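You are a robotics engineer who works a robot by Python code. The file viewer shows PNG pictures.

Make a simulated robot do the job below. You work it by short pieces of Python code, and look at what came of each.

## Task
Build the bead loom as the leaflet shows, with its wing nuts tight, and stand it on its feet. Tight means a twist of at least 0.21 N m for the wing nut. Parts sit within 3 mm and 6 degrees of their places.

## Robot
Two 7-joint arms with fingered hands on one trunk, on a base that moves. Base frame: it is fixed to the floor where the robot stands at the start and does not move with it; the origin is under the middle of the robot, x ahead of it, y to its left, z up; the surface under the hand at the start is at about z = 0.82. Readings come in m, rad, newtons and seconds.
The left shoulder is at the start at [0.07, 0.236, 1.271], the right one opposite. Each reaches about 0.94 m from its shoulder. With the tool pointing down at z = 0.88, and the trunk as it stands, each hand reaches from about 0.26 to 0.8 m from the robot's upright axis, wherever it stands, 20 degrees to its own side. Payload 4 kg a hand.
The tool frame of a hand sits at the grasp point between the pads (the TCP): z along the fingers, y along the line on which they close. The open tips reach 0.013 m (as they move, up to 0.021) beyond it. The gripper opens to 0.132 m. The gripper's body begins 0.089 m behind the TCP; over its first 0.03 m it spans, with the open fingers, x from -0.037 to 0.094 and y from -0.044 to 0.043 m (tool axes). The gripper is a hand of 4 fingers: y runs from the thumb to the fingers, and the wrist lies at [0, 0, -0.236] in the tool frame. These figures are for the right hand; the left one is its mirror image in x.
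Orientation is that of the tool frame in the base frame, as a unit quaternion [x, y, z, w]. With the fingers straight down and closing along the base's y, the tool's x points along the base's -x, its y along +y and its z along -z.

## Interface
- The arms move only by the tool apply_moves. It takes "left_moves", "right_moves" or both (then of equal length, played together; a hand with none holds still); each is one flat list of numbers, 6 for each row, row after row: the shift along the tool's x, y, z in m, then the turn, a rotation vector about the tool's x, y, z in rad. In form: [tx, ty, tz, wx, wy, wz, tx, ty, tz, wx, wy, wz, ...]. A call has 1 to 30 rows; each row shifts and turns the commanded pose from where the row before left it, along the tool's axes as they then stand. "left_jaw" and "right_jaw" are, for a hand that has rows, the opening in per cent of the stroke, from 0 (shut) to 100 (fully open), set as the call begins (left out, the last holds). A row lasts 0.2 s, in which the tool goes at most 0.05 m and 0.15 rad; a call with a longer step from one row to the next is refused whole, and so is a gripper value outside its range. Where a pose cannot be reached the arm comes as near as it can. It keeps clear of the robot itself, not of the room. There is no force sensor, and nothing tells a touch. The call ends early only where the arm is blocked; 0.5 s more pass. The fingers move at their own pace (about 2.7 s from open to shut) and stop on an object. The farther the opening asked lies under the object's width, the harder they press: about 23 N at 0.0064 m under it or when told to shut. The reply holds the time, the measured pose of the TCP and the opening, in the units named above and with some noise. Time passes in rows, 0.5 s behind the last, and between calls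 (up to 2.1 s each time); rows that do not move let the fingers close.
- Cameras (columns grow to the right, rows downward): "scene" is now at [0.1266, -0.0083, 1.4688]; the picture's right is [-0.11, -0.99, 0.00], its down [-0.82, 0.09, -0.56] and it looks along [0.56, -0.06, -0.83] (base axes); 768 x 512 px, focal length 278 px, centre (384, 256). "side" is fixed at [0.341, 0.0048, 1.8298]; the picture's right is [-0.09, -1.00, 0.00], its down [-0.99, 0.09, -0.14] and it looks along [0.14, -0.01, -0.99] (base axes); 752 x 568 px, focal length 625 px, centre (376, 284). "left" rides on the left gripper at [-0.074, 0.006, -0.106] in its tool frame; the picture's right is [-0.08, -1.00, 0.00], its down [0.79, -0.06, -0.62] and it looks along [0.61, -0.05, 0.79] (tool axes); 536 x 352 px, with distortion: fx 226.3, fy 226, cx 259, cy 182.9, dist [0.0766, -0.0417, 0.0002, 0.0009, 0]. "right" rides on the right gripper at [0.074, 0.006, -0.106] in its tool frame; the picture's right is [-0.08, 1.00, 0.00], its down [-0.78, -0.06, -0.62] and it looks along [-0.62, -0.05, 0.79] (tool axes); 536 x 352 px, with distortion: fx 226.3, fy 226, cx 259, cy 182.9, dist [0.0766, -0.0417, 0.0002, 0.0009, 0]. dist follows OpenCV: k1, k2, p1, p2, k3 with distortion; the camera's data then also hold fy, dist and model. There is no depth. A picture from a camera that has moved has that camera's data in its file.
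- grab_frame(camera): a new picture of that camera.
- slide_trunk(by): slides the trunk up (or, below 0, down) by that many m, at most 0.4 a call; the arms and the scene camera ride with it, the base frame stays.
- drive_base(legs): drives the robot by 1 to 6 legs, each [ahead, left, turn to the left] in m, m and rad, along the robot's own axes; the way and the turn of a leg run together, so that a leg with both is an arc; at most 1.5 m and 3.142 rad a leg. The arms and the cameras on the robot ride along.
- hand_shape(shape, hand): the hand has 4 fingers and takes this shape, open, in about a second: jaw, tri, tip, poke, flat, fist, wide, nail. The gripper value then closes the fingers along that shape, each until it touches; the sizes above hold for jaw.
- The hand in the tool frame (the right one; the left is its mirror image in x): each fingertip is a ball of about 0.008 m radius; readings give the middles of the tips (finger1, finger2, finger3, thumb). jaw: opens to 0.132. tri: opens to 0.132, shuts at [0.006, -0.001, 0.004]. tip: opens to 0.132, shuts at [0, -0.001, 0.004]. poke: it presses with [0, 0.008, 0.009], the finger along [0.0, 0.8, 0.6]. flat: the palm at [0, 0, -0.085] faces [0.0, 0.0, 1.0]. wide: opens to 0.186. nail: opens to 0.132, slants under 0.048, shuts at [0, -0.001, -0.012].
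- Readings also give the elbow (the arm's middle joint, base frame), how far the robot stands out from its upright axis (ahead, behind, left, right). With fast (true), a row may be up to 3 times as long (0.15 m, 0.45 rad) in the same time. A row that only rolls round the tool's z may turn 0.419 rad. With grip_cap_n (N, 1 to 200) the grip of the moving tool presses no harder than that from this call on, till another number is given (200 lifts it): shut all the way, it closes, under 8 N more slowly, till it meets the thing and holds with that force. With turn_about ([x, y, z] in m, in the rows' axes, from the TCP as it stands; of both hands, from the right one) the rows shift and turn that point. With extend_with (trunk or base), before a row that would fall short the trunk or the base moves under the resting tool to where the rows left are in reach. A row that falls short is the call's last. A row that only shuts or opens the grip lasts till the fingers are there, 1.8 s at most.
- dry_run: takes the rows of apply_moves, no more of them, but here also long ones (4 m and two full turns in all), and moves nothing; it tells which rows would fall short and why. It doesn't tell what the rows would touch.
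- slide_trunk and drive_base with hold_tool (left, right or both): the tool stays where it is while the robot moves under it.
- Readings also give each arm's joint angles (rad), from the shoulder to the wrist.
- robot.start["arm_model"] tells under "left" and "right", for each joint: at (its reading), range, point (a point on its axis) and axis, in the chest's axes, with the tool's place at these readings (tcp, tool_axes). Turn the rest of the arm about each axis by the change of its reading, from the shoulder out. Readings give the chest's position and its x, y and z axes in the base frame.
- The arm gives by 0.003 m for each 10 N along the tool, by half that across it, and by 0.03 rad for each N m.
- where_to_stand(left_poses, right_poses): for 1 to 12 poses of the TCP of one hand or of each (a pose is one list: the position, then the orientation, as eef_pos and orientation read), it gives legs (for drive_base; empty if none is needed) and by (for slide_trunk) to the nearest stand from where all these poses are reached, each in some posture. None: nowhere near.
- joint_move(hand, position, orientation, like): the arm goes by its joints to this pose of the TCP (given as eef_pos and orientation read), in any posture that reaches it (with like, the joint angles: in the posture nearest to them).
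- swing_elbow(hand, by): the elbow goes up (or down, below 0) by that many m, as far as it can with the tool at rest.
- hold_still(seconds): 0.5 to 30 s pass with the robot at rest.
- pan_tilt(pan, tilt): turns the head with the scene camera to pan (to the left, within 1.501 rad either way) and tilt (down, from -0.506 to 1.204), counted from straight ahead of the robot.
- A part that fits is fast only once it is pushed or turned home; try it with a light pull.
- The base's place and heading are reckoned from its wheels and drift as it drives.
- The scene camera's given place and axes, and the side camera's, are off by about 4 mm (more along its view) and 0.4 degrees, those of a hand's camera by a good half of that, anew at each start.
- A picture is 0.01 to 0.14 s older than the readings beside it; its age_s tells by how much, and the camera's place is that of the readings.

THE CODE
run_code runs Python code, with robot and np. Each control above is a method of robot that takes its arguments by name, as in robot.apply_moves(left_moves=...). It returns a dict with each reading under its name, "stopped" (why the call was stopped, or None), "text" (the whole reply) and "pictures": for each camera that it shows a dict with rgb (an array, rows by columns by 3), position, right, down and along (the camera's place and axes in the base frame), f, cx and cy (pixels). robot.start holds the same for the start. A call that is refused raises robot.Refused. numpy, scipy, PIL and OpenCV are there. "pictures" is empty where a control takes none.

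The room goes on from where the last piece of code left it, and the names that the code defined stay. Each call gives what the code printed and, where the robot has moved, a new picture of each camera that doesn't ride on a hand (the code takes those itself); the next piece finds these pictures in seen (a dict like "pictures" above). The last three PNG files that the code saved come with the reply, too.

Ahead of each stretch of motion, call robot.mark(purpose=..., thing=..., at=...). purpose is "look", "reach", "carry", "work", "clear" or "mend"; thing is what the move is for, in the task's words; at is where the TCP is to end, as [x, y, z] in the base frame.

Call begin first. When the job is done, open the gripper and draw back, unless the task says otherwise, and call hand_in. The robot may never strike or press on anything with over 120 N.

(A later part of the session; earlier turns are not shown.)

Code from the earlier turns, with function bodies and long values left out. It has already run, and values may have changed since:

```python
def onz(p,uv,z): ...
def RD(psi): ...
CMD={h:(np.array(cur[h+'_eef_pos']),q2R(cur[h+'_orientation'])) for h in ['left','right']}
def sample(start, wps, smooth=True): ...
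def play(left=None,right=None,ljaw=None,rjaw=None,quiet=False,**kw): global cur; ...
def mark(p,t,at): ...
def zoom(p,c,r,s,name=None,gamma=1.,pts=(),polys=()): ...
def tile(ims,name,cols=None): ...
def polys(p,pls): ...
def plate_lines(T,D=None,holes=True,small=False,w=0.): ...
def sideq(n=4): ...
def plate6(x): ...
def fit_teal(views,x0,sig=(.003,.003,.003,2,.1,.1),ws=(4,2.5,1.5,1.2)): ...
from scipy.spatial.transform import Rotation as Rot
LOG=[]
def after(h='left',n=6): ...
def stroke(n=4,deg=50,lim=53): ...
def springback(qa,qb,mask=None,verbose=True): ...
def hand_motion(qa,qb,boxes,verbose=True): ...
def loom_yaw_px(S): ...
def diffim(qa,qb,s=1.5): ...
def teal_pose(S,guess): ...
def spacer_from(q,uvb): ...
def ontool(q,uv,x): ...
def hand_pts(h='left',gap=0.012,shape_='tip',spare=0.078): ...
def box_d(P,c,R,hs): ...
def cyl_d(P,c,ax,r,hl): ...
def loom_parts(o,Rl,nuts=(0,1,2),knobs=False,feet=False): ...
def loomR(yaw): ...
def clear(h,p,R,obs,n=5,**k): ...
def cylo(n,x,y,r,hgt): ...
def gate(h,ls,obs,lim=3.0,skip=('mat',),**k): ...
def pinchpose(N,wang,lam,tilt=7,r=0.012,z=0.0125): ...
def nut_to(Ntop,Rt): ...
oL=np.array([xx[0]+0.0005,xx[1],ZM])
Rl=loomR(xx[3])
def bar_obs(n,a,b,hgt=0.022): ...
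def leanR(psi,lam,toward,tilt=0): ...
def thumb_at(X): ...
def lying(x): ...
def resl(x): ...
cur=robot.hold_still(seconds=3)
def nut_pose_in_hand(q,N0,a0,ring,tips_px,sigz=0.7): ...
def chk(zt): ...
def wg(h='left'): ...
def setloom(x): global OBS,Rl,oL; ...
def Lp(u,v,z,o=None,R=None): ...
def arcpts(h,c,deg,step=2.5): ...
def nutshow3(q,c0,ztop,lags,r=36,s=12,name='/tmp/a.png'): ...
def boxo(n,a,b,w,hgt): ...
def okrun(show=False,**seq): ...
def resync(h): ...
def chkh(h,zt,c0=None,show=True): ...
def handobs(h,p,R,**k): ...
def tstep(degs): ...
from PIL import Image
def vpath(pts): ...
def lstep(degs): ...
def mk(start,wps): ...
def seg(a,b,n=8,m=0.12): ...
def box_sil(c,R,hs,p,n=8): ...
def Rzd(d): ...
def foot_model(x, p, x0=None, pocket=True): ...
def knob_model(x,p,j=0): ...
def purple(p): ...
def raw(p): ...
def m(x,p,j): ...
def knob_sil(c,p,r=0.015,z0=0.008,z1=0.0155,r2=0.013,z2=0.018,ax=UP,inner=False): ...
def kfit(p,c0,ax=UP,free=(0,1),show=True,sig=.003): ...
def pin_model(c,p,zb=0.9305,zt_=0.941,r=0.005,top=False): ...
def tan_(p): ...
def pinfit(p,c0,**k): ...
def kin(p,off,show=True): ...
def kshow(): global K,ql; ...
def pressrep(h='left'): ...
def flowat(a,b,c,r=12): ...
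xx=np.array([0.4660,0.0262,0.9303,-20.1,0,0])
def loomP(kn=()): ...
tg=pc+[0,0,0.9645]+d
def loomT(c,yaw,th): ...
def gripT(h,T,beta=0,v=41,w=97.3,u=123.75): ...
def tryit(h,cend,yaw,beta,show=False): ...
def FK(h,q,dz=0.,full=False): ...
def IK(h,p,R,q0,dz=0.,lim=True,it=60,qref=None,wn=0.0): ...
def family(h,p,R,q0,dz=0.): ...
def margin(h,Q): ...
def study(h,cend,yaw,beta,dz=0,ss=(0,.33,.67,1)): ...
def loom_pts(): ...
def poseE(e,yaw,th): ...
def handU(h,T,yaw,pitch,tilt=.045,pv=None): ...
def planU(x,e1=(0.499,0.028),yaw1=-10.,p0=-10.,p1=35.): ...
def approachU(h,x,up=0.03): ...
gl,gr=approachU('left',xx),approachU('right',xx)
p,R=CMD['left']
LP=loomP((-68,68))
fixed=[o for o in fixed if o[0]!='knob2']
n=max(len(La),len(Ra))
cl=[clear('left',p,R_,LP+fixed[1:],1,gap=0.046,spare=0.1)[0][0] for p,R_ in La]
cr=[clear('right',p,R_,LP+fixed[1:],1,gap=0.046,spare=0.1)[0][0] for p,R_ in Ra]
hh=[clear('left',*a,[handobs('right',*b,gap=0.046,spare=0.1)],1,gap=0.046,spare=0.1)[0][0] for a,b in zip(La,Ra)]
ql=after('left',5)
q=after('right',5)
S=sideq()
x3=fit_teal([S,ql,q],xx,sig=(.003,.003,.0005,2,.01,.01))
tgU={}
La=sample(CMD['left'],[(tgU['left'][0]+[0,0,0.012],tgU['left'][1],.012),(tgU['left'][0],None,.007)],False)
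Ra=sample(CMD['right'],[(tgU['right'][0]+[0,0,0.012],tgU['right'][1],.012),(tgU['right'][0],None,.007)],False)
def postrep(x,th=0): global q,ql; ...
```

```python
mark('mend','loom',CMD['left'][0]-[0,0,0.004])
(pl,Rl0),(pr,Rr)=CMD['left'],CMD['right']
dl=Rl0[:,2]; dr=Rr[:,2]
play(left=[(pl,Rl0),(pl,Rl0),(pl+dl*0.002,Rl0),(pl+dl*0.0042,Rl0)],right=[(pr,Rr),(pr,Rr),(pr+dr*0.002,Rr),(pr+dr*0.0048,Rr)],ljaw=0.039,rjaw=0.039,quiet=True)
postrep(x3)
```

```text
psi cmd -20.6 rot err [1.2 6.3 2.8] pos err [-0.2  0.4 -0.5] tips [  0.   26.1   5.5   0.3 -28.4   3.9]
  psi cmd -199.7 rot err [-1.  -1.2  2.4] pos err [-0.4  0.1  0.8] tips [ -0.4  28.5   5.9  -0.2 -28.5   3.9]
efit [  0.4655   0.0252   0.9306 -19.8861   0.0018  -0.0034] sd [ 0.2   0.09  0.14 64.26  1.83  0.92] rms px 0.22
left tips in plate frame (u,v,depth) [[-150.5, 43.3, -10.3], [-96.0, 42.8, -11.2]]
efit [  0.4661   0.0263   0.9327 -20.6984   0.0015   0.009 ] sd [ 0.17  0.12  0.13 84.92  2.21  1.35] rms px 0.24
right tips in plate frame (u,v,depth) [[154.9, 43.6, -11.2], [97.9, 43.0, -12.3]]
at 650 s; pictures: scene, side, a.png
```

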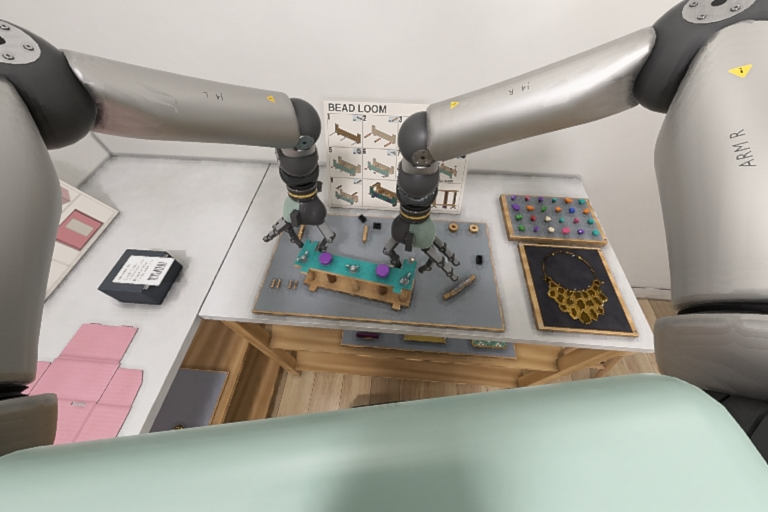

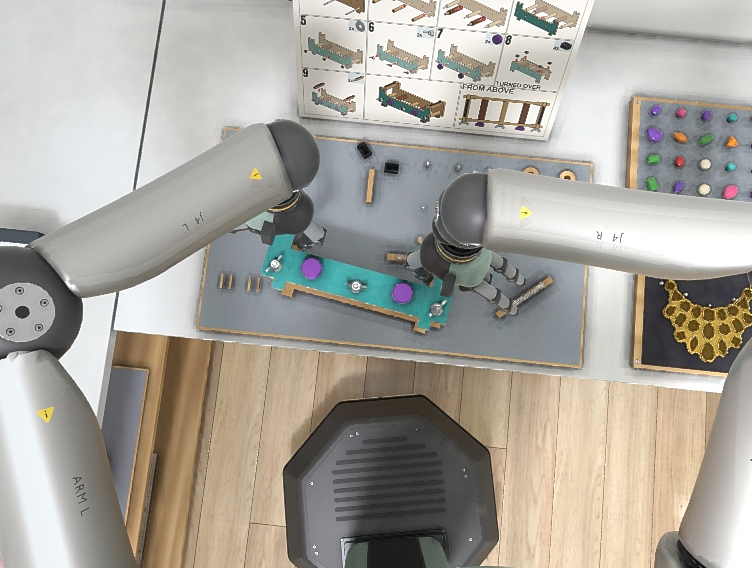

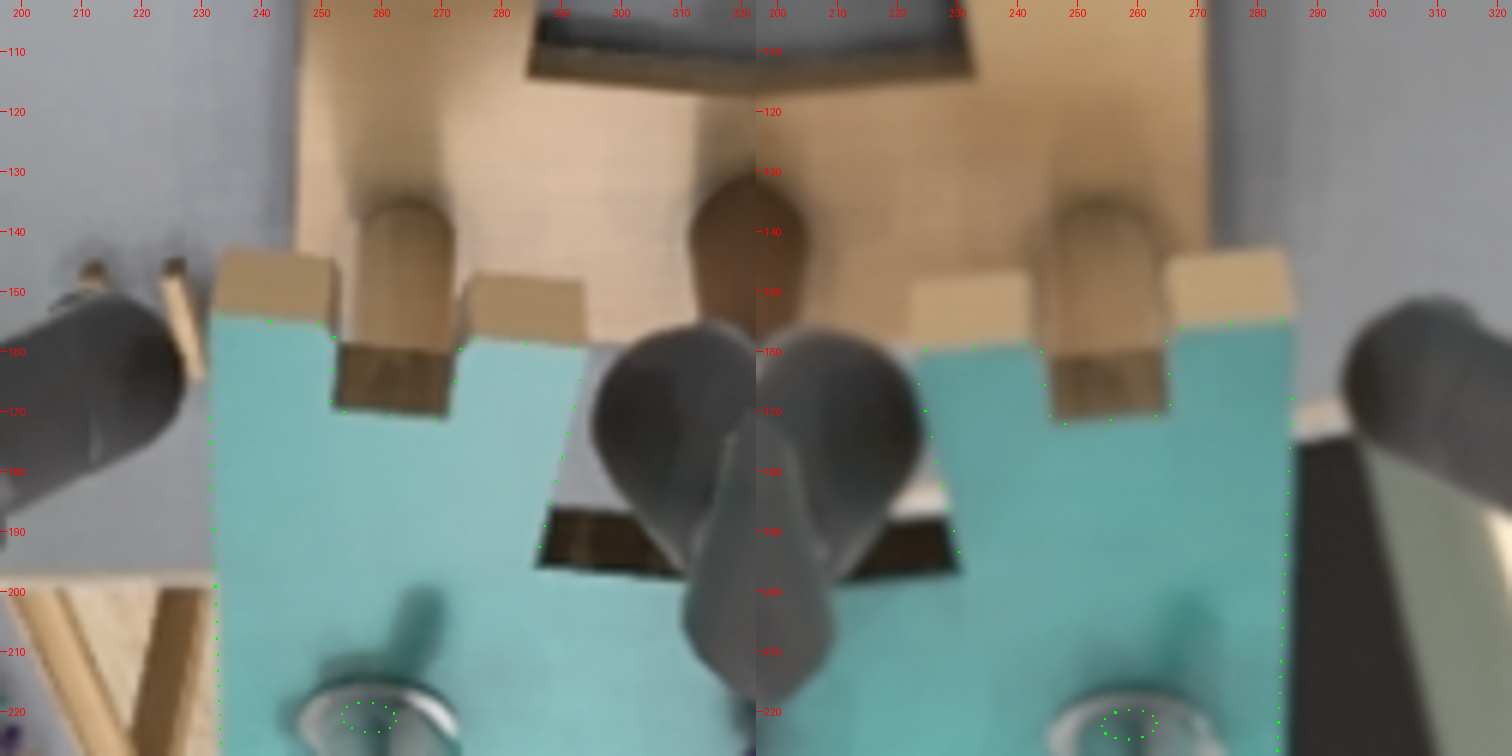

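```python
(pl,Rl0),(pr,Rr)=CMD['left'],CMD['right']
play(left=[(pl,Rl0)]*2,right=[(pr+Rl@np.array([-0.002,0,0]),Rr)]*2,ljaw=0,rjaw=0,grip_cap_n=6)
postrep(x3)
```

```text
left t=651.0 pos [0.5493 0.1256 0.9266] err mm [-0. -1.  2.] rot mrad [-0.2  2.4  0.5] open 0.0234 q [1.901, 0.19, -2.262, 1.457, -1.14, 0.494, -2.293]
right t=651.0 pos [ 0.4635 -0.1052  0.9255] err mm [-0.7  0.4  1.7] rot mrad [-0.7 -3.3  2.8] open 0.0251 q [1.915, 0.367, -2.162, 1.824, -1.058, 0.374, -1.386]
  psi cmd -20.6 rot err [0.2 2.9 2. ] pos err [-0.6 -0.4  0.7] tips [  0.1  22.1   6.4   0.4 -22.4   4.4]
  psi cmd -199.7 rot err [-0.1 -3.2  2.8] pos err [-0.5  0.4  1.7] tips [ -0.5  22.8   6.    0.5 -21.7   3.9]
efit [  0.4651   0.0251   0.9294 -19.8987   0.007   -0.0029] sd [ 0.39  0.17  0.28 90.53  3.02  1.34] rms px 0.22
left tips in plate frame (u,v,depth) [[-145.9, 43.1, -9.3], [-101.4, 42.7, -9.3]]
efit [  0.4644   0.0258   0.9303 -20.5364  -0.0086   0.0056] sd [  0.26   0.15   0.18 116.94   3.02   1.85] rms px 0.23
right tips in plate frame (u,v,depth) [[146.1, 44.2, -8.4], [101.5, 44.7, -8.6]]
at 651 s; pictures: scene, side, a.png
```

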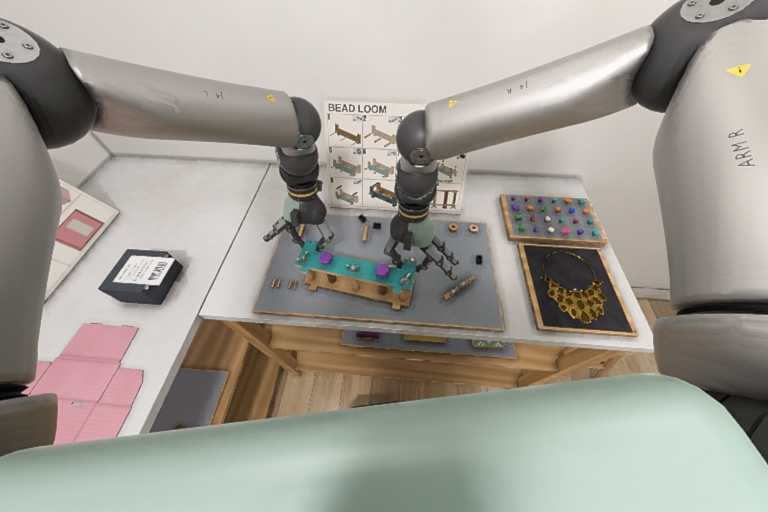

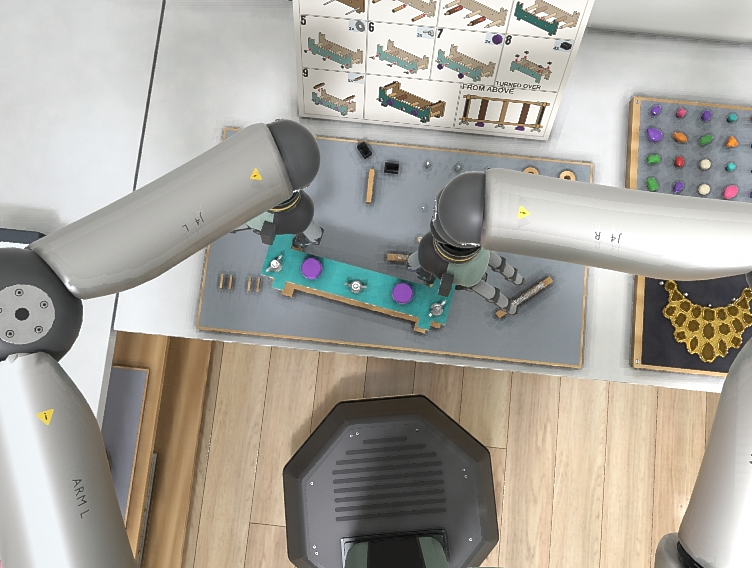

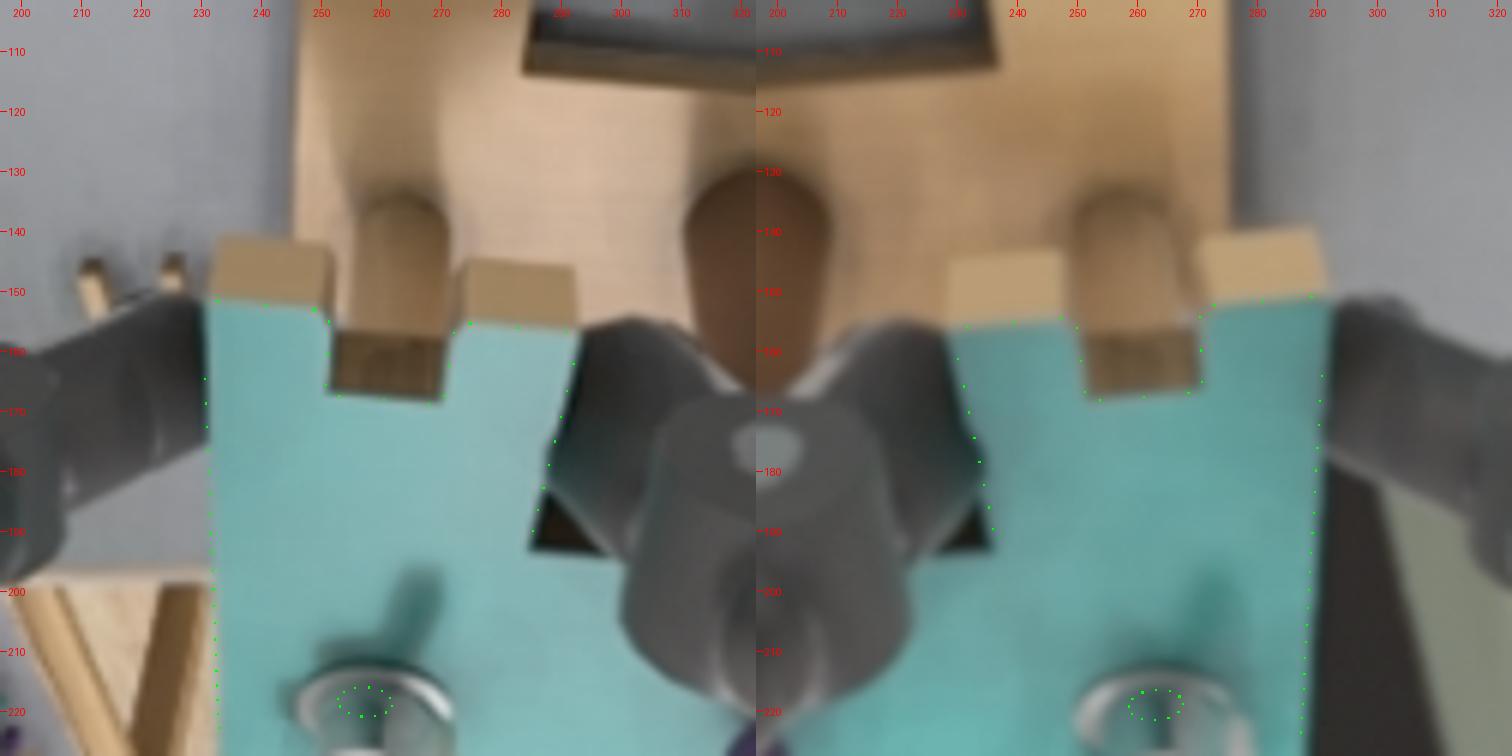

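```python
xx=np.array([0.4645,0.0253,0.9303,-20.15,0,0]); setloom(xx)
PV=np.array([0,0.0437,0.0905])
GU={}
for h,s in (('left',-1),('right',1)):
    p,R=CMD[h]; pv=oL+Rl@(PV+[s*0.12375,0,0]); R0=loomR(xx[3])@Rot.from_euler('x',-10,degrees=True).as_matrix()
    GU[h]=(R.T@(pv-p-[0,0,0.0015]),R0.T@R,s); print(GU[h][0]*1e3)
def hU(h,T,yaw,pitch):
    off,Rrel,s=GU[h]; R=loomR(yaw)@Rot.from_euler('x',pitch,degrees=True).as_matrix()@Rrel
    return T[0]+T[1]@(PV+[s*0.12375,0,0])-R@off,R
U=planU(xx)
def runU(Us,**k):
    La=[hU('left',T,yw,pi) for T,yw,pi,th in Us]; Ra=[hU('right',T,yw,pi) for T,yw,pi,th in Us]
    assert okrun(False,left=La,right=Ra); play(left=La,right=Ra,quiet=True,**k)
mark('carry','loom',hU('left',*U[-1][:3])[0])
runU(U[:7])
T,yw,pi,th=U[6]
def x6(T,yw,th): return np.r_[T[0]+T[1]@[0,0,0.0995],yw,np.radians(th),0]
postrep(x6(T,yw,th)); print(x6(T,yw,th))
```

```text
[ 0.239  -0.7586  4.7152]
[-0.3861  0.5522  3.9941]
  psi cmd -18.1 rot err [1.3 3.9 0.9] pos err [-1.1  0.9 -1.5] tips [ -0.1   8.4   5.5  -0.6 -11.1   2.7]
  psi cmd -199.5 rot err [ 2.5 -0.6  8. ] pos err [0.3 0.1 0.2] tips [  0.1   7.5   2.4   0.3 -10.    2.3]
efit [  0.4278   0.0389   0.9336 -19.3276   0.4636   0.0139] sd [  0.17   0.08   0.25 156.98   4.12   3.49] rms px 0.29
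left tips in plate frame (u,v,depth) [[-135.3, 41.9, -10.5], [-115.7, 42.9, -8.5]]
efit [  0.4277   0.0442   0.9304 -19.8681   0.4472   0.0129] sd [  0.17   0.18   0.31 143.43   4.82   3.67] rms px 0.23
right tips in plate frame (u,v,depth) [[133.1, 51.8, -2.7], [115.6, 51.4, -3.4]]
[  0.4288   0.04     0.9355 -18.8305   0.4538   0.    ]
at 653 s; pictures: scene, side, a.png
```

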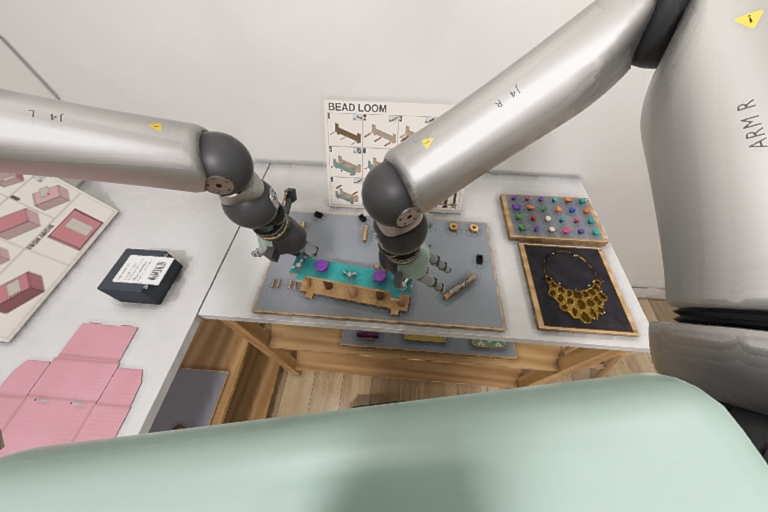

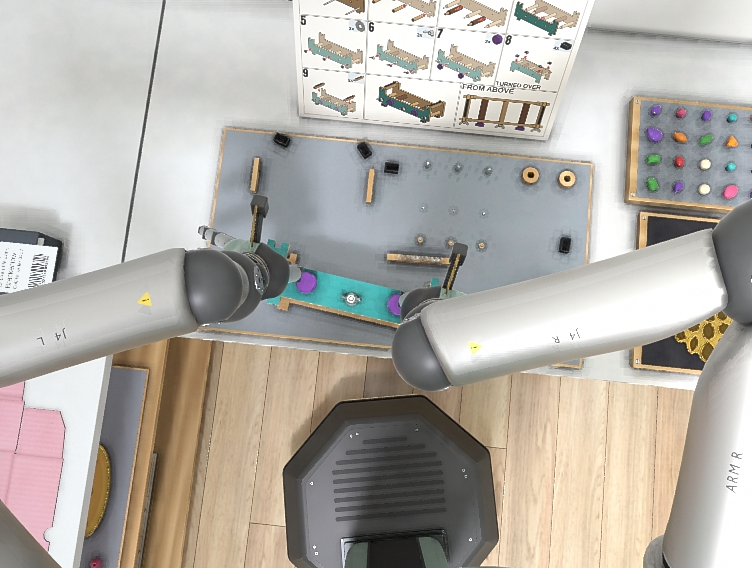

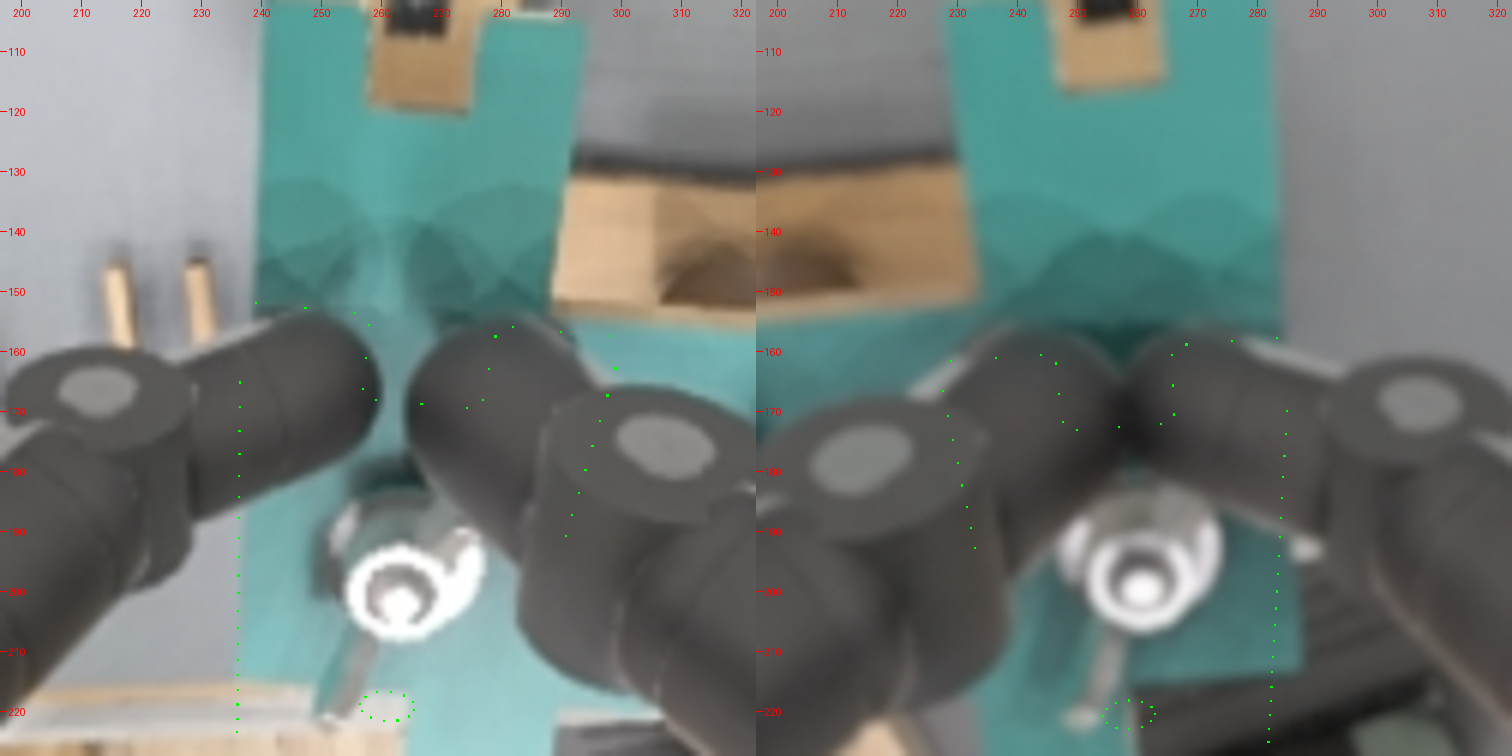

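```python
S=sideq(5)
c=onz(S,(351,298),0.94); print(c)
x3=fit_teal([S],np.array([c[0]+.001,c[1],0.9303,-20,0,0]),sig=(.004,.004,.0005,2,.01,.01),ws=(5,3,2,1.2))
x3=fit_teal([S,ql,q],x3,sig=(.004,.004,.002,2,.05,.02),ws=(6,4,2,1.2))
Image.fromarray(np.vstack([ql['rgb'],q['rgb']]).astype(np.uint8)).resize((1072,1408),Image.BICUBIC).save('/tmp/b.png')
zoom(S,(360,290),(130,80),5,'/tmp/a.png',polys=polys(S,plate_lines(plate6(x3),small=True)))
for r,c_ in LOG[-3:]: print(r['t'],r['left_opening'],r['right_opening'],r['left_fingertips'][1::2],r['right_fingertips'][1::2])
```

```text
[0.4475 0.0332 0.94  ]
efit [  0.446    0.0345   0.9307 -18.3356   0.0102   0.0043] sd [ 0.11  0.16  0.59 75.85 11.7   7.92] rms px 0.43
efit [  0.4461   0.0339   0.9314 -18.022    0.0075  -0.0071] sd [ 0.04  0.04  0.11 26.    3.62  1.36] rms px 0.32
650.1 0.0385 0.0388 [[0.0, 0.0261, 0.0055], [0.0003, -0.0284, 0.0039]] [[-0.0004, 0.0285, 0.0059], [-0.0002, -0.0285, 0.0039]]
651.0 0.0234 0.0251 [[0.0001, 0.0221, 0.0064], [0.0004, -0.0224, 0.0044]] [[-0.0005, 0.0228, 0.006], [0.0005, -0.0217, 0.0039]]
653.3 0.0032 0.0061 [[-0.0001, 0.0084, 0.0055], [-0.0006, -0.0111, 0.0027]] [[0.0001, 0.0075, 0.0024], [0.0003, -0.01, 0.0023]]
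at 653 s; pictures: b.png, a.png
```

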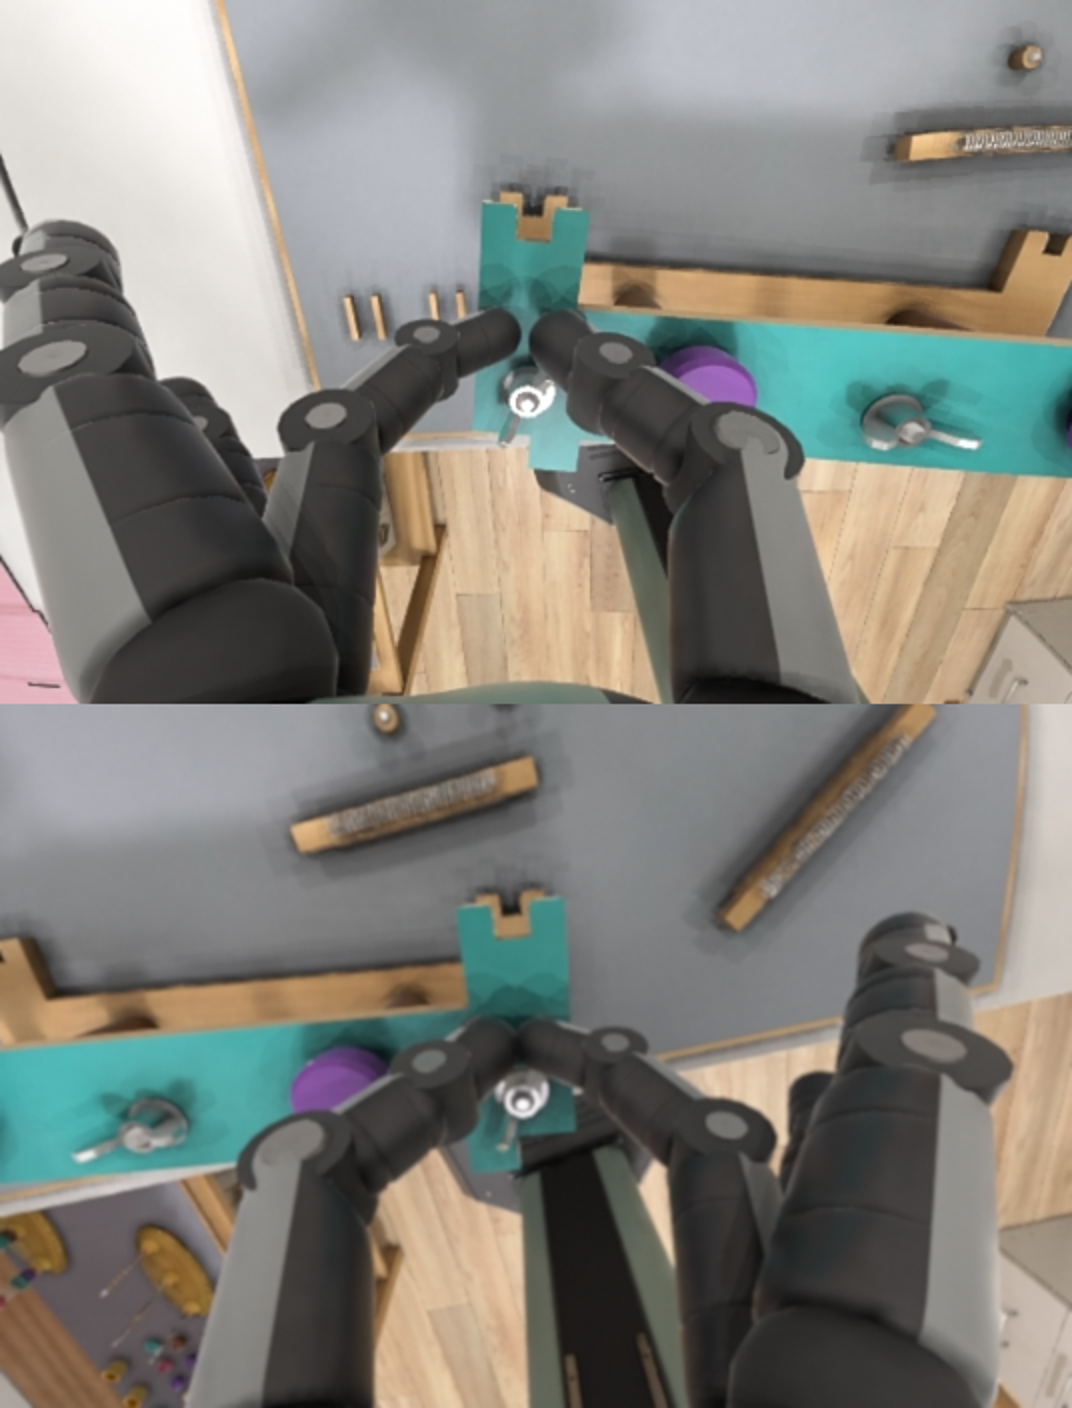

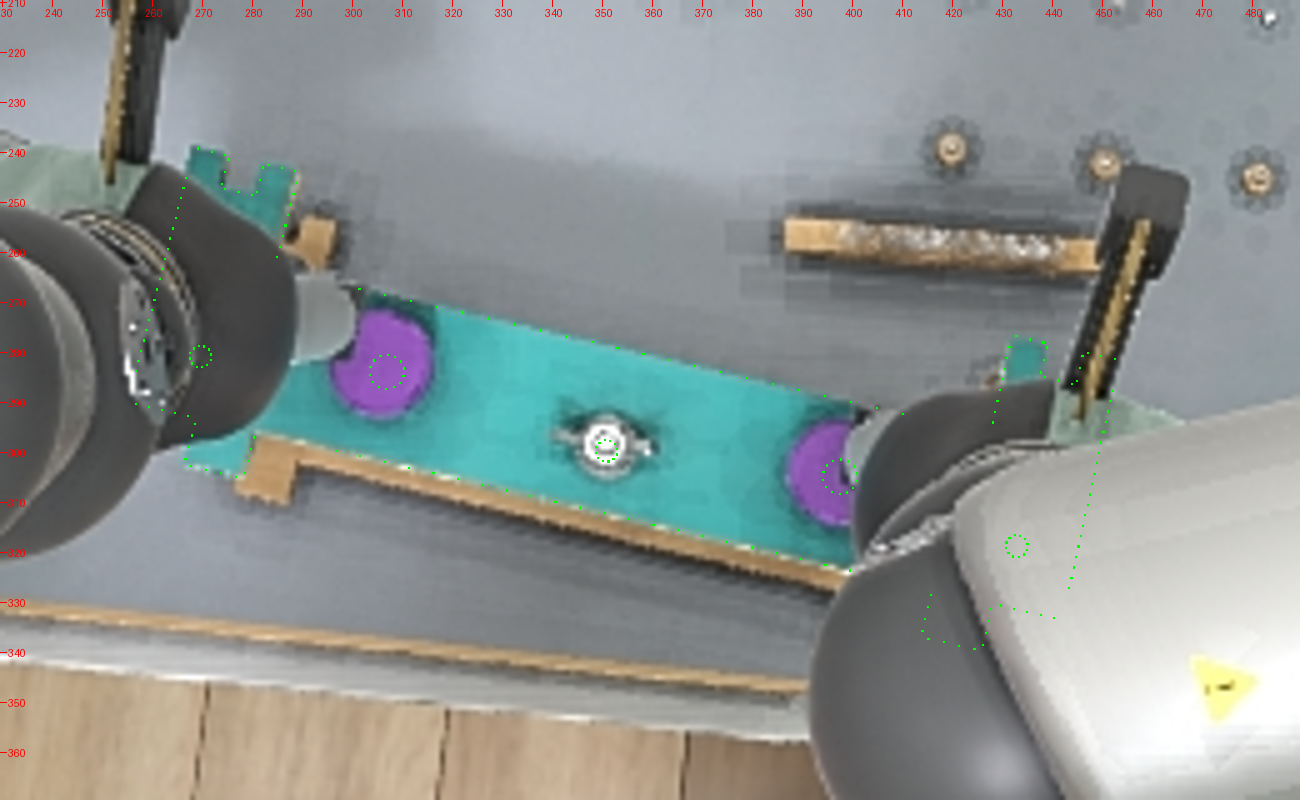

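```python
for r,c_ in LOG:
    for h in ('left','right'):
        tp=np.array(r[h+'_fingertips']); gap=(tp[1,1]-tp[3,1])*1e3-16.8; op=r[h+'_opening']*1e3
        if 24<gap<60 and (r[h+'_shape']!='tip' or op<gap-2.5) and r['t']<420:
            e=(np.array(r[h+'_eef_pos'])-c_[h][0])*1e3
            print(round(r['t'],1),h[0],r[h+'_shape'],'op',round(op,1),'gap',round(gap,1),'z',r[h+'_eef_pos'][2],'ez',e[2].round(1),(tp[:,1:]*1e3).round(1).tolist())
```

```text
Traceback (most recent call last):
  File "code312", line 1, in <module>
    for r,c_ in LOG:
        ^^^^
ValueError: too many values to unpack (expected 2)
at 653 s; pictures: none, as the robot has not moved
```

```python
print(len(LOG),type(LOG[0]),sum(isinstance(e,tuple) for e in LOG))
for e_ in LOG:
    r,c_=(e_ if isinstance(e_,tuple) else (e_,None))
    for h in ('left','right'):
        tp=np.array(r[h+'_fingertips']); gap=(tp[1,1]-tp[3,1])*1e3-16.8; op=r[h+'_opening']*1e3
        if 34<gap<58 and r[h+'_shape']!='tip' and r['t']<300:
            ez=None if c_ is None else ((np.array(r[h+'_eef_pos'])-c_[h][0])*1e3)[2].round(1)
            print(round(r['t'],1),h[0],r[h+'_shape'],'op',round(op,1),'gap',round(gap,1),r[h+'_eef_pos'],'ez',ez,(tp[:,1:]*1e3).round(1).tolist())
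```

```text
274 <class 'tuple'> 265
Traceback (most recent call last):
  File "code313", line 5, in <module>
    tp=np.array(r[h+'_fingertips']); gap=(tp[1,1]-tp[3,1])*1e3-16.8; op=r[h+'_opening']*1e3
                ~^^^^^^^^^^^^^^^^^
KeyError: 'left_fingertips'
at 653 s; pictures: none, as the robot has not moved
```

```python
for e_ in LOG:
    r,c_=(e_ if isinstance(e_,tuple) else (e_,None))
    for h in ('left','right'):
        if h+'_fingertips' not in r: continue
        tp=np.array(r[h+'_fingertips']); gap=(tp[1,1]-tp[3,1])*1e3-16.8; op=r[h+'_opening']*1e3
        if 34<gap<58 and r[h+'_shape']!='tip' and r['t']<300:
            ez=None if c_ is None else ((np.array(r[h+'_eef_pos'])-c_[h][0])*1e3)[2].round(1)
            print(round(r['t'],1),h[0],r[h+'_shape'],'op',round(op,1),'gap',round(gap,1),r[h+'_eef_pos'],'ez',ez,(tp[:,1:]*1e3).round(1).tolist())
```

```text
287.4 r jaw op 48.5 gap 49.9 [0.4125, -0.1584, 0.8821] ez 0.1 [[32.4, 6.3], [33.3, 6.9], [33.3, 6.4], [-33.4, 4.1]]
289.1 r jaw op 48.5 gap 49.9 [0.4123, -0.1585, 0.8822] ez 0.2 [[32.4, 6.3], [33.3, 6.9], [33.3, 6.4], [-33.4, 4.1]]
290.4 r jaw op 48.5 gap 49.9 [0.4124, -0.1587, 0.8821] ez 0.1 [[32.4, 6.3], [33.3, 6.9], [33.3, 6.4], [-33.4, 4.1]]
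291.7 r jaw op 48.5 gap 49.9 [0.4123, -0.1585, 0.8822] ez 0.2 [[32.4, 6.3], [33.3, 6.9], [33.3, 6.4], [-33.4, 4.1]]
293.0 r jaw op 48.5 gap 49.9 [0.4123, -0.1585, 0.8821] ez 0.1 [[32.4, 6.3], [33.3, 6.9], [33.3, 6.4], [-33.4, 4.1]]
296.9 r jaw op 48.5 gap 49.9 [0.4124, -0.1585, 0.8822] ez 0.2 [[32.4, 6.3], [33.3, 6.9], [33.3, 6.4], [-33.4, 4.1]]
298.3 r jaw op 48.5 gap 49.9 [0.412, -0.1586, 0.8822] ez 0.2 [[32.4, 6.3], [33.3, 6.9], [33.3, 6.4], [-33.4, 4.1]]
at 653 s; pictures: none, as the robot has not moved
```

```python
last={}
for e_ in LOG:
    r,c_=(e_ if isinstance(e_,tuple) else (e_,None))
    for h in ('left','right'):
        if h+'_fingertips' not in r or c_ is None or r['t']>330: continue
        tp=np.array(r[h+'_fingertips']); gap=(tp[1,1]-tp[3,1])*1e3-16.8; op=r[h+'_opening']*1e3; key=(round(op),round(gap),r[h+'_shape'])
        if last.get(h)!=key and r['t']<200:
            ez=((np.array(r[h+'_eef_pos'])-c_[h][0])*1e3)[2].round(1)
            print(round(r['t']),h[0],r[h+'_shape'],'op',round(op,1),'gap',round(gap,1),np.round(r[h+'_eef_pos'],3).tolist(),'ez',ez,(tp[[1,3],1:]*1e3).round().astype(int).tolist())
        last[h]=key
```

```text
at 653 s; pictures: none, as the robot has not moved
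```

```python
print([(round((e[0] if isinstance(e,tuple) else e)['t']),isinstance(e,tuple)) for e in LOG[:40]])
print(LOG[0][0].keys())
last={}
for e_ in LOG:
    r,c_=(e_ if isinstance(e_,tuple) else (e_,None))
    for h in ('left','right'):
        if h+'_fingertips' not in r or c_ is None or r['t']>588: continue
        tp=np.array(r[h+'_fingertips']); gap=(tp[1,1]-tp[3,1])*1e3-16.8; op=r[h+'_opening']*1e3; key=(round(op),round(gap),r[h+'_shape'])
        if last.get(h)!=key and (r[h+'_shape']=='jaw' or op<gap-4):
            ez=((np.array(r[h+'_eef_pos'])-c_[h][0])*1e3)[2].round(1)
            print(round(r['t']),h[0],r[h+'_shape'],'op',round(op,1),'gap',round(gap,1),np.round(r[h+'_eef_pos'],3).tolist(),'ez',ez,(tp[[1,3],1:]*1e3).round().astype(int).tolist())
        last[h]=key
```

```text
Traceback (most recent call last):
  File "code316", line 1, in <module>
    print([(round((e[0] if isinstance(e,tuple) else e)['t']),isinstance(e,tuple)) for e in LOG[:40]])
                  ~~~~~~~~~~~~~~~~~~~~~~~~~~~~~~~~~~~~^^^^^
KeyError: 't'
at 653 s; pictures: none, as the robot has not moved
```

```python
LG=[e for e in LOG if isinstance(e,tuple) and isinstance(e[0],dict) and 't' in e[0]]
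print(len(LG),LG[0][0]['t'])
last={}
for r,c_ in LG:
    for h in ('left','right'):
        if r['t']>588: continue
        tp=np.array(r[h+'_fingertips']); gap=(tp[1,1]-tp[3,1])*1e3-16.8; op=r[h+'_opening']*1e3; key=(round(op),round(gap),r[h+'_shape'])
        if last.get(h)!=key and (r[h+'_shape']=='jaw' or op<gap-4):
            ez=((np.array(r[h+'_eef_pos'])-c_[h][0])*1e3)[2].round(1)
            print(round(r['t']),h[0],r[h+'_shape'],'op',round(op,1),'gap',round(gap,1),np.round(r[h+'_eef_pos'],3).tolist(),'ez',ez,(tp[[1,3],1:]*1e3).round().astype(int).tolist())
        last[h]=key
```

```text
265 214.0
214 r jaw op 8.3 gap 9.6 [0.412, -0.159, 0.882] ez -0.1 [[14, 6], [-13, 3]]
217 r jaw op 8.8 gap 9.0 [0.412, -0.158, 0.882] ez 0.1 [[13, 5], [-13, 3]]
218 r jaw op 7.2 gap 8.9 [0.412, -0.159, 0.882] ez 0.2 [[13, 6], [-13, 4]]
221 r jaw op 7.2 gap 9.5 [0.412, -0.159, 0.882] ez 0.2 [[13, 6], [-13, 4]]
229 r jaw op 7.1 gap 9.3 [0.412, -0.159, 0.882] ez 0.1 [[13, 6], [-13, 4]]
256 r jaw op 7.7 gap 10.3 [0.412, -0.159, 0.882] ez 0.1 [[14, 6], [-13, 4]]
258 r jaw op 7.4 gap 10.3 [0.412, -0.159, 0.882] ez 0.1 [[14, 6], [-13, 4]]
259 r jaw op 7.5 gap 10.3 [0.412, -0.158, 0.882] ez 0.1 [[14, 6], [-13, 4]]
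277 r jaw op 7.0 gap 8.3 [0.412, -0.159, 0.882] ez 0.2 [[13, 5], [-12, 3]]
279 r jaw op 6.4 gap 9.0 [0.412, -0.159, 0.882] ez 0.2 [[13, 5], [-13, 5]]
287 r jaw op 48.5 gap 49.9 [0.412, -0.158, 0.882] ez 0.1 [[33, 7], [-33, 4]]
290 l tip op 11.8 gap 16.1 [0.441, -0.038, 0.948] ez 0.1 [[15, 6], [-18, 4]]
302 r jaw op 7.2 gap 7.1 [0.412, -0.159, 0.883] ez 0.9 [[11, 5], [-13, 4]]
304 r jaw op 38.4 gap 40.9 [0.424, -0.143, 0.882] ez 0.5 [[28, 5], [-29, 3]]
305 r jaw op 10.9 gap 5.3 [0.424, -0.137, 0.882] ez -0.0 [[12, 5], [-10, 1]]
306 r jaw op 7.0 gap 7.2 [0.424, -0.138, 0.882] ez -0.5 [[12, 5], [-12, 4]]
311 r jaw op 6.2 gap 8.9 [0.426, -0.138, 0.882] ez 0.2 [[12, 6], [-13, 4]]
316 r jaw op 6.4 gap 7.4 [0.422, -0.158, 0.879] ez -2.6 [[11, 5], [-13, 4]]
318 r jaw op 8.0 gap 8.7 [0.422, -0.157, 0.88] ez -0.2 [[11, 6], [-14, 4]]
323 r jaw op 36.5 gap 40.0 [0.429, -0.14, 0.884] ez 1.6 [[27, 6], [-29, 4]]
326 r jaw op 3.0 gap -6.2 [0.428, -0.139, 0.885] ez 2.7 [[8, 5], [-2, 0]]
329 r jaw op 50.5 gap 50.5 [0.426, -0.141, 0.884] ez 1.6 [[32, 4], [-35, 3]]
359 r jaw op 50.8 gap 50.5 [0.427, -0.141, 0.884] ez 1.8 [[32, 4], [-35, 3]]
401 l tip op 14.3 gap 19.4 [0.494, 0.111, 0.948] ez -1.6 [[17, 6], [-19, 3]]
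410 r jaw op 50.4 gap 50.5 [0.428, -0.14, 0.883] ez 1.2 [[32, 4], [-35, 3]]
424 r jaw op 76.1 gap 77.9 [0.391, -0.047, 0.931] ez 0.7 [[47, 5], [-47, 3]]
426 r jaw op 76.6 gap 77.9 [0.424, -0.064, 0.933] ez 2.1 [[47, 5], [-47, 3]]
427 r jaw op 76.3 gap 77.9 [0.451, -0.072, 0.932] ez 1.9 [[47, 5], [-47, 3]]
439 r jaw op 43.2 gap 43.9 [0.402, -0.3, 1.0] ez 0.3 [[30, 6], [-31, 4]]
560 l tip op 22.6 gap 28.4 [0.54, 0.097, 0.932] ez 1.5 [[22, 6], [-23, 4]]
at 653 s; pictures: none, as the robot has not moved
```

```python
xx=np.array([0.4461,0.0340,0.9303,-18.1,0,0]); setloom(xx); LP=loomP((-68,68))
T0=(oL,Rl); pvd=np.array([0,0.0425,0.083])
seqs={}
for h,b in (('left',np.array([-0.0003,0.0005,-0.001])),('right',np.array([-0.0002,0.0004,0.0008]))):
    g=handU(h,T0,xx[3],-10.,pv=pvd); gp=g[0]-b; zt_=-g[1][:,2]
    p,R=CMD[h]
    seqs[h]=mk(CMD[h],[(gp+zt_*0.034,g[1],.008,.09),(gp+zt_*0.012,None,.011),(gp,None,.006)])
    print(h,len(seqs[h]),[clear(h,p,R_,LP,1,gap=0.043,spare=0.1)[0][:2] for p,R_ in seqs[h]])
```

```text
left 11 [(np.float64(6.2), 'knob on'), (np.float64(7.3), 'teal'), (np.float64(8.7), 'teal'), (np.float64(10.8), 'teal'), (np.float64(13.4), 'teal'), (np.float64(12.4), 'teal post'), (np.float64(7.3), 'teal post'), (np.float64(5.7), 'teal post'), (np.float64(5.1), 'teal'), (np.float64(4.6), 'teal'), (np.float64(4.5), 'teal')]
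right 11 [(np.float64(4.4), 'knob on'), (np.float64(5.9), 'teal'), (np.float64(7.1), 'teal'), (np.float64(9.2), 'teal'), (np.float64(11.9), 'teal'), (np.float64(10.7), 'teal post'), (np.float64(6.2), 'teal post'), (np.float64(5.2), 'teal post'), (np.float64(5.2), 'teal'), (np.float64(4.6), 'teal'), (np.float64(4.5), 'teal')]
at 653 s; pictures: none, as the robot has not moved
```

```python
assert okrun(False,left=seqs['left'],right=seqs['right'])
mark('mend','loom',seqs['left'][-1][0])
play(left=seqs['left'][:6],right=seqs['right'][:6],ljaw=0.043,rjaw=0.043,grip_cap_n=200,quiet=True)
ql=after('left',4); q=after('right',4)
for h,p_ in (('left',ql),('right',q)):
    xh=fit_teal([p_],xx,sig=(.003,.003,.0003,.5,.003,.003)); T=(np.r_[xh[:2],xh[2]-0.1],loomR(xh[3]))
    g=handU(h,T,xx[3],-10.,pv=pvd); b=p_['tool'][0]-p_['cmd'][0]
    tgU[h]=(g[0]-b*0.8,g[1]); d=tgU[h][0]-seqs[h][-1][0]; print(h,(d*1e3).round(1),cur[h+'_opening']); assert np.linalg.norm(d)<0.004 and cur[h+'_opening']>0.04
    seqs[h]=[(p+d*min(1,(i+1)/2),R_) for i,(p,R_) in enumerate(seqs[h][6:])]
play(left=seqs['left'],right=seqs['right'],quiet=True)
postrep(xx)
```

```text
psi cmd -18.5 rot err [ 2.8  5.1 -4. ] pos err [-1.5  0.2 -0.8] tips [  0.5  30.    6.2   0.3 -31.4   4. ]
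  psi cmd -197.7 rot err [4.2 0.  3.7] pos err [ 0.3 -0.2  0.2] tips [ -0.1  29.3   3.6  -0.7 -31.    3.6]
efit [  0.4454   0.0339   0.9302 -18.1856  -0.0038   0.0002] sd [ 0.2   0.09  0.18 66.64  2.25  1.13] rms px 0.24
left [ 0.3  0.1 -1.2] 0.0419
efit [  0.4463   0.0349   0.9309 -17.9969  -0.0044  -0.0006] sd [ 0.2   0.11  0.17 73.89  2.8   1.35] rms px 0.24
right [-0.   1.5  0.6] 0.0423
  psi cmd -18.5 rot err [-1.2  4.2 -3.3] pos err [-1.5  0.6 -1.3] tips [  0.5  30.    6.2   0.3 -31.4   4. ]
  psi cmd -197.7 rot err [-1.4  3.   3.9] pos err [-0.3 -0.2  0.5] tips [ -0.1  29.3   3.6  -0.7 -31.    3.6]
efit [  0.4454   0.0338   0.9297 -18.2296  -0.0031   0.0014] sd [ 0.21  0.1   0.14 72.31  1.72  0.92] rms px 0.27
left tips in plate frame (u,v,depth) [[-155.8, 41.4, -17.8], [-94.4, 41.4, -18.2]]
efit [  0.4473   0.0345   0.9323 -18.0359  -0.0037  -0.0011] sd [ 0.2   0.09  0.13 79.27  1.9   1.01] rms px 0.22
right tips in plate frame (u,v,depth) [[154.5, 41.4, -16.0], [94.3, 40.2, -18.6]]
at 656 s; pictures: scene, side, a.png
```

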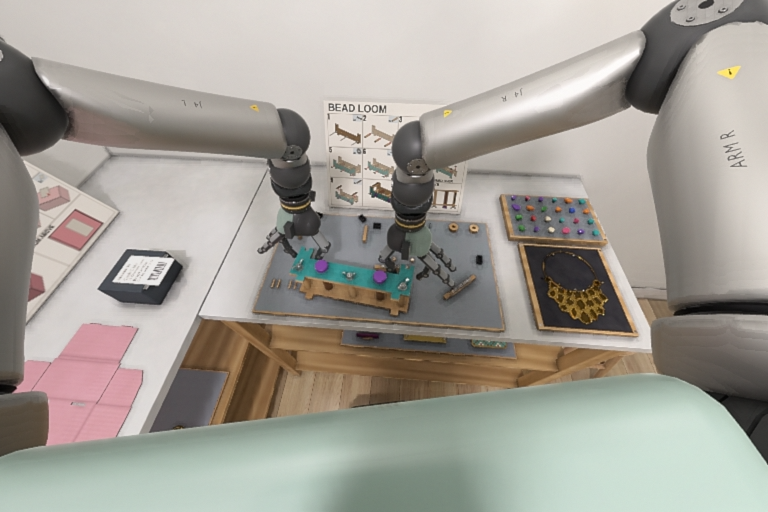

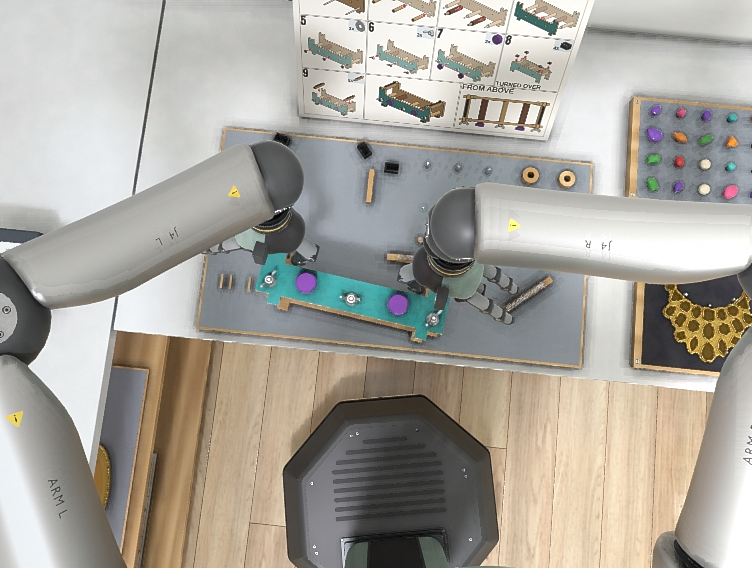

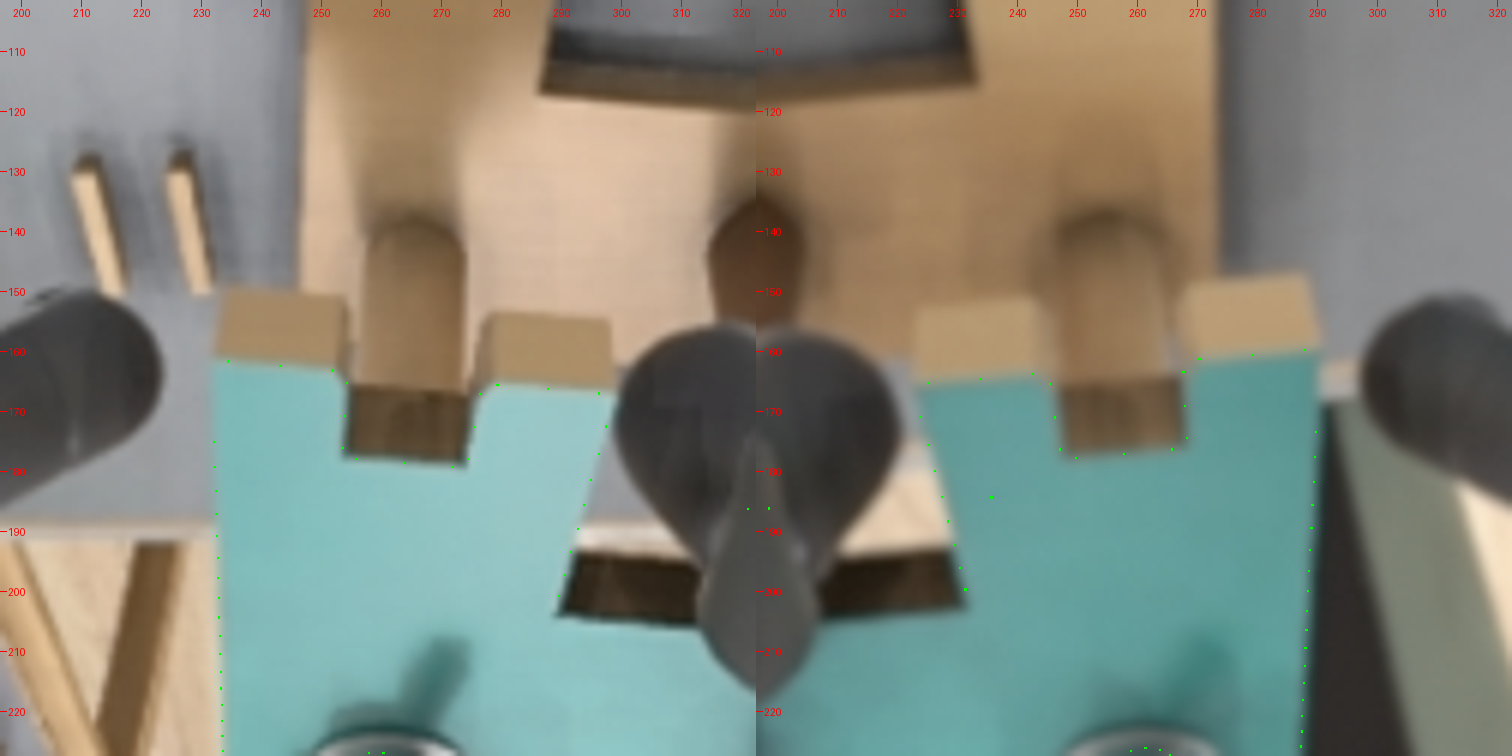

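```python
(pl,Rl0),(pr,Rr)=CMD['left'],CMD['right']
dl=Rl@np.array([0.0008,0.001,0]); dr=Rl@np.array([-0.0005,0.0012,0])
play(left=[(pl+dl,Rl0)]*4,right=[(pr+dr,Rr)]*4,ljaw=0.023,rjaw=0.023,grip_cap_n=7)
postrep(xx)
```

```text
left t=657.7 pos [0.5253 0.1386 0.9169] err mm [-2.1  0.6 -1.1] rot mrad [ 0.9  5.  -2.7] open 0.023 q [1.892, 0.267, -2.236, 1.571, -1.14, 0.424, -2.227]
right t=657.7 pos [ 0.4486 -0.0965  0.9189] err mm [-1.2  0.6  0.9] rot mrad [-4.6  1.6  3.9] open 0.0247 q [1.908, 0.351, -2.164, 1.862, -1.044, 0.351, -1.372]
  psi cmd -18.5 rot err [-2.3  4.8 -3.5] pos err [-1.8  1.  -1.7] tips [  0.5  18.4   5.2   0.3 -21.    2.4]
  psi cmd -197.7 rot err [-2.3  1.2  3.4] pos err [-0.2 -0.1  0.5] tips [ -0.2  19.1   4.1  -0.5 -22.    3.1]
efit [  0.444    0.0351   0.9293 -18.0148   0.0146   0.0015] sd [ 0.18  0.08  0.11 72.88  1.66  0.87] rms px 0.25
left tips in plate frame (u,v,depth) [[-142.6, 44.0, -18.0], [-103.1, 44.2, -16.9]]
efit [  0.4442   0.0346   0.9301 -18.4145  -0.0684   0.0199] sd [  0.23   0.13   0.14 155.95   3.91   2.03] rms px 0.28
right tips in plate frame (u,v,depth) [[142.8, 47.0, -8.7], [101.8, 46.3, -10.5]]
at 658 s; pictures: scene, side, a.png
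```

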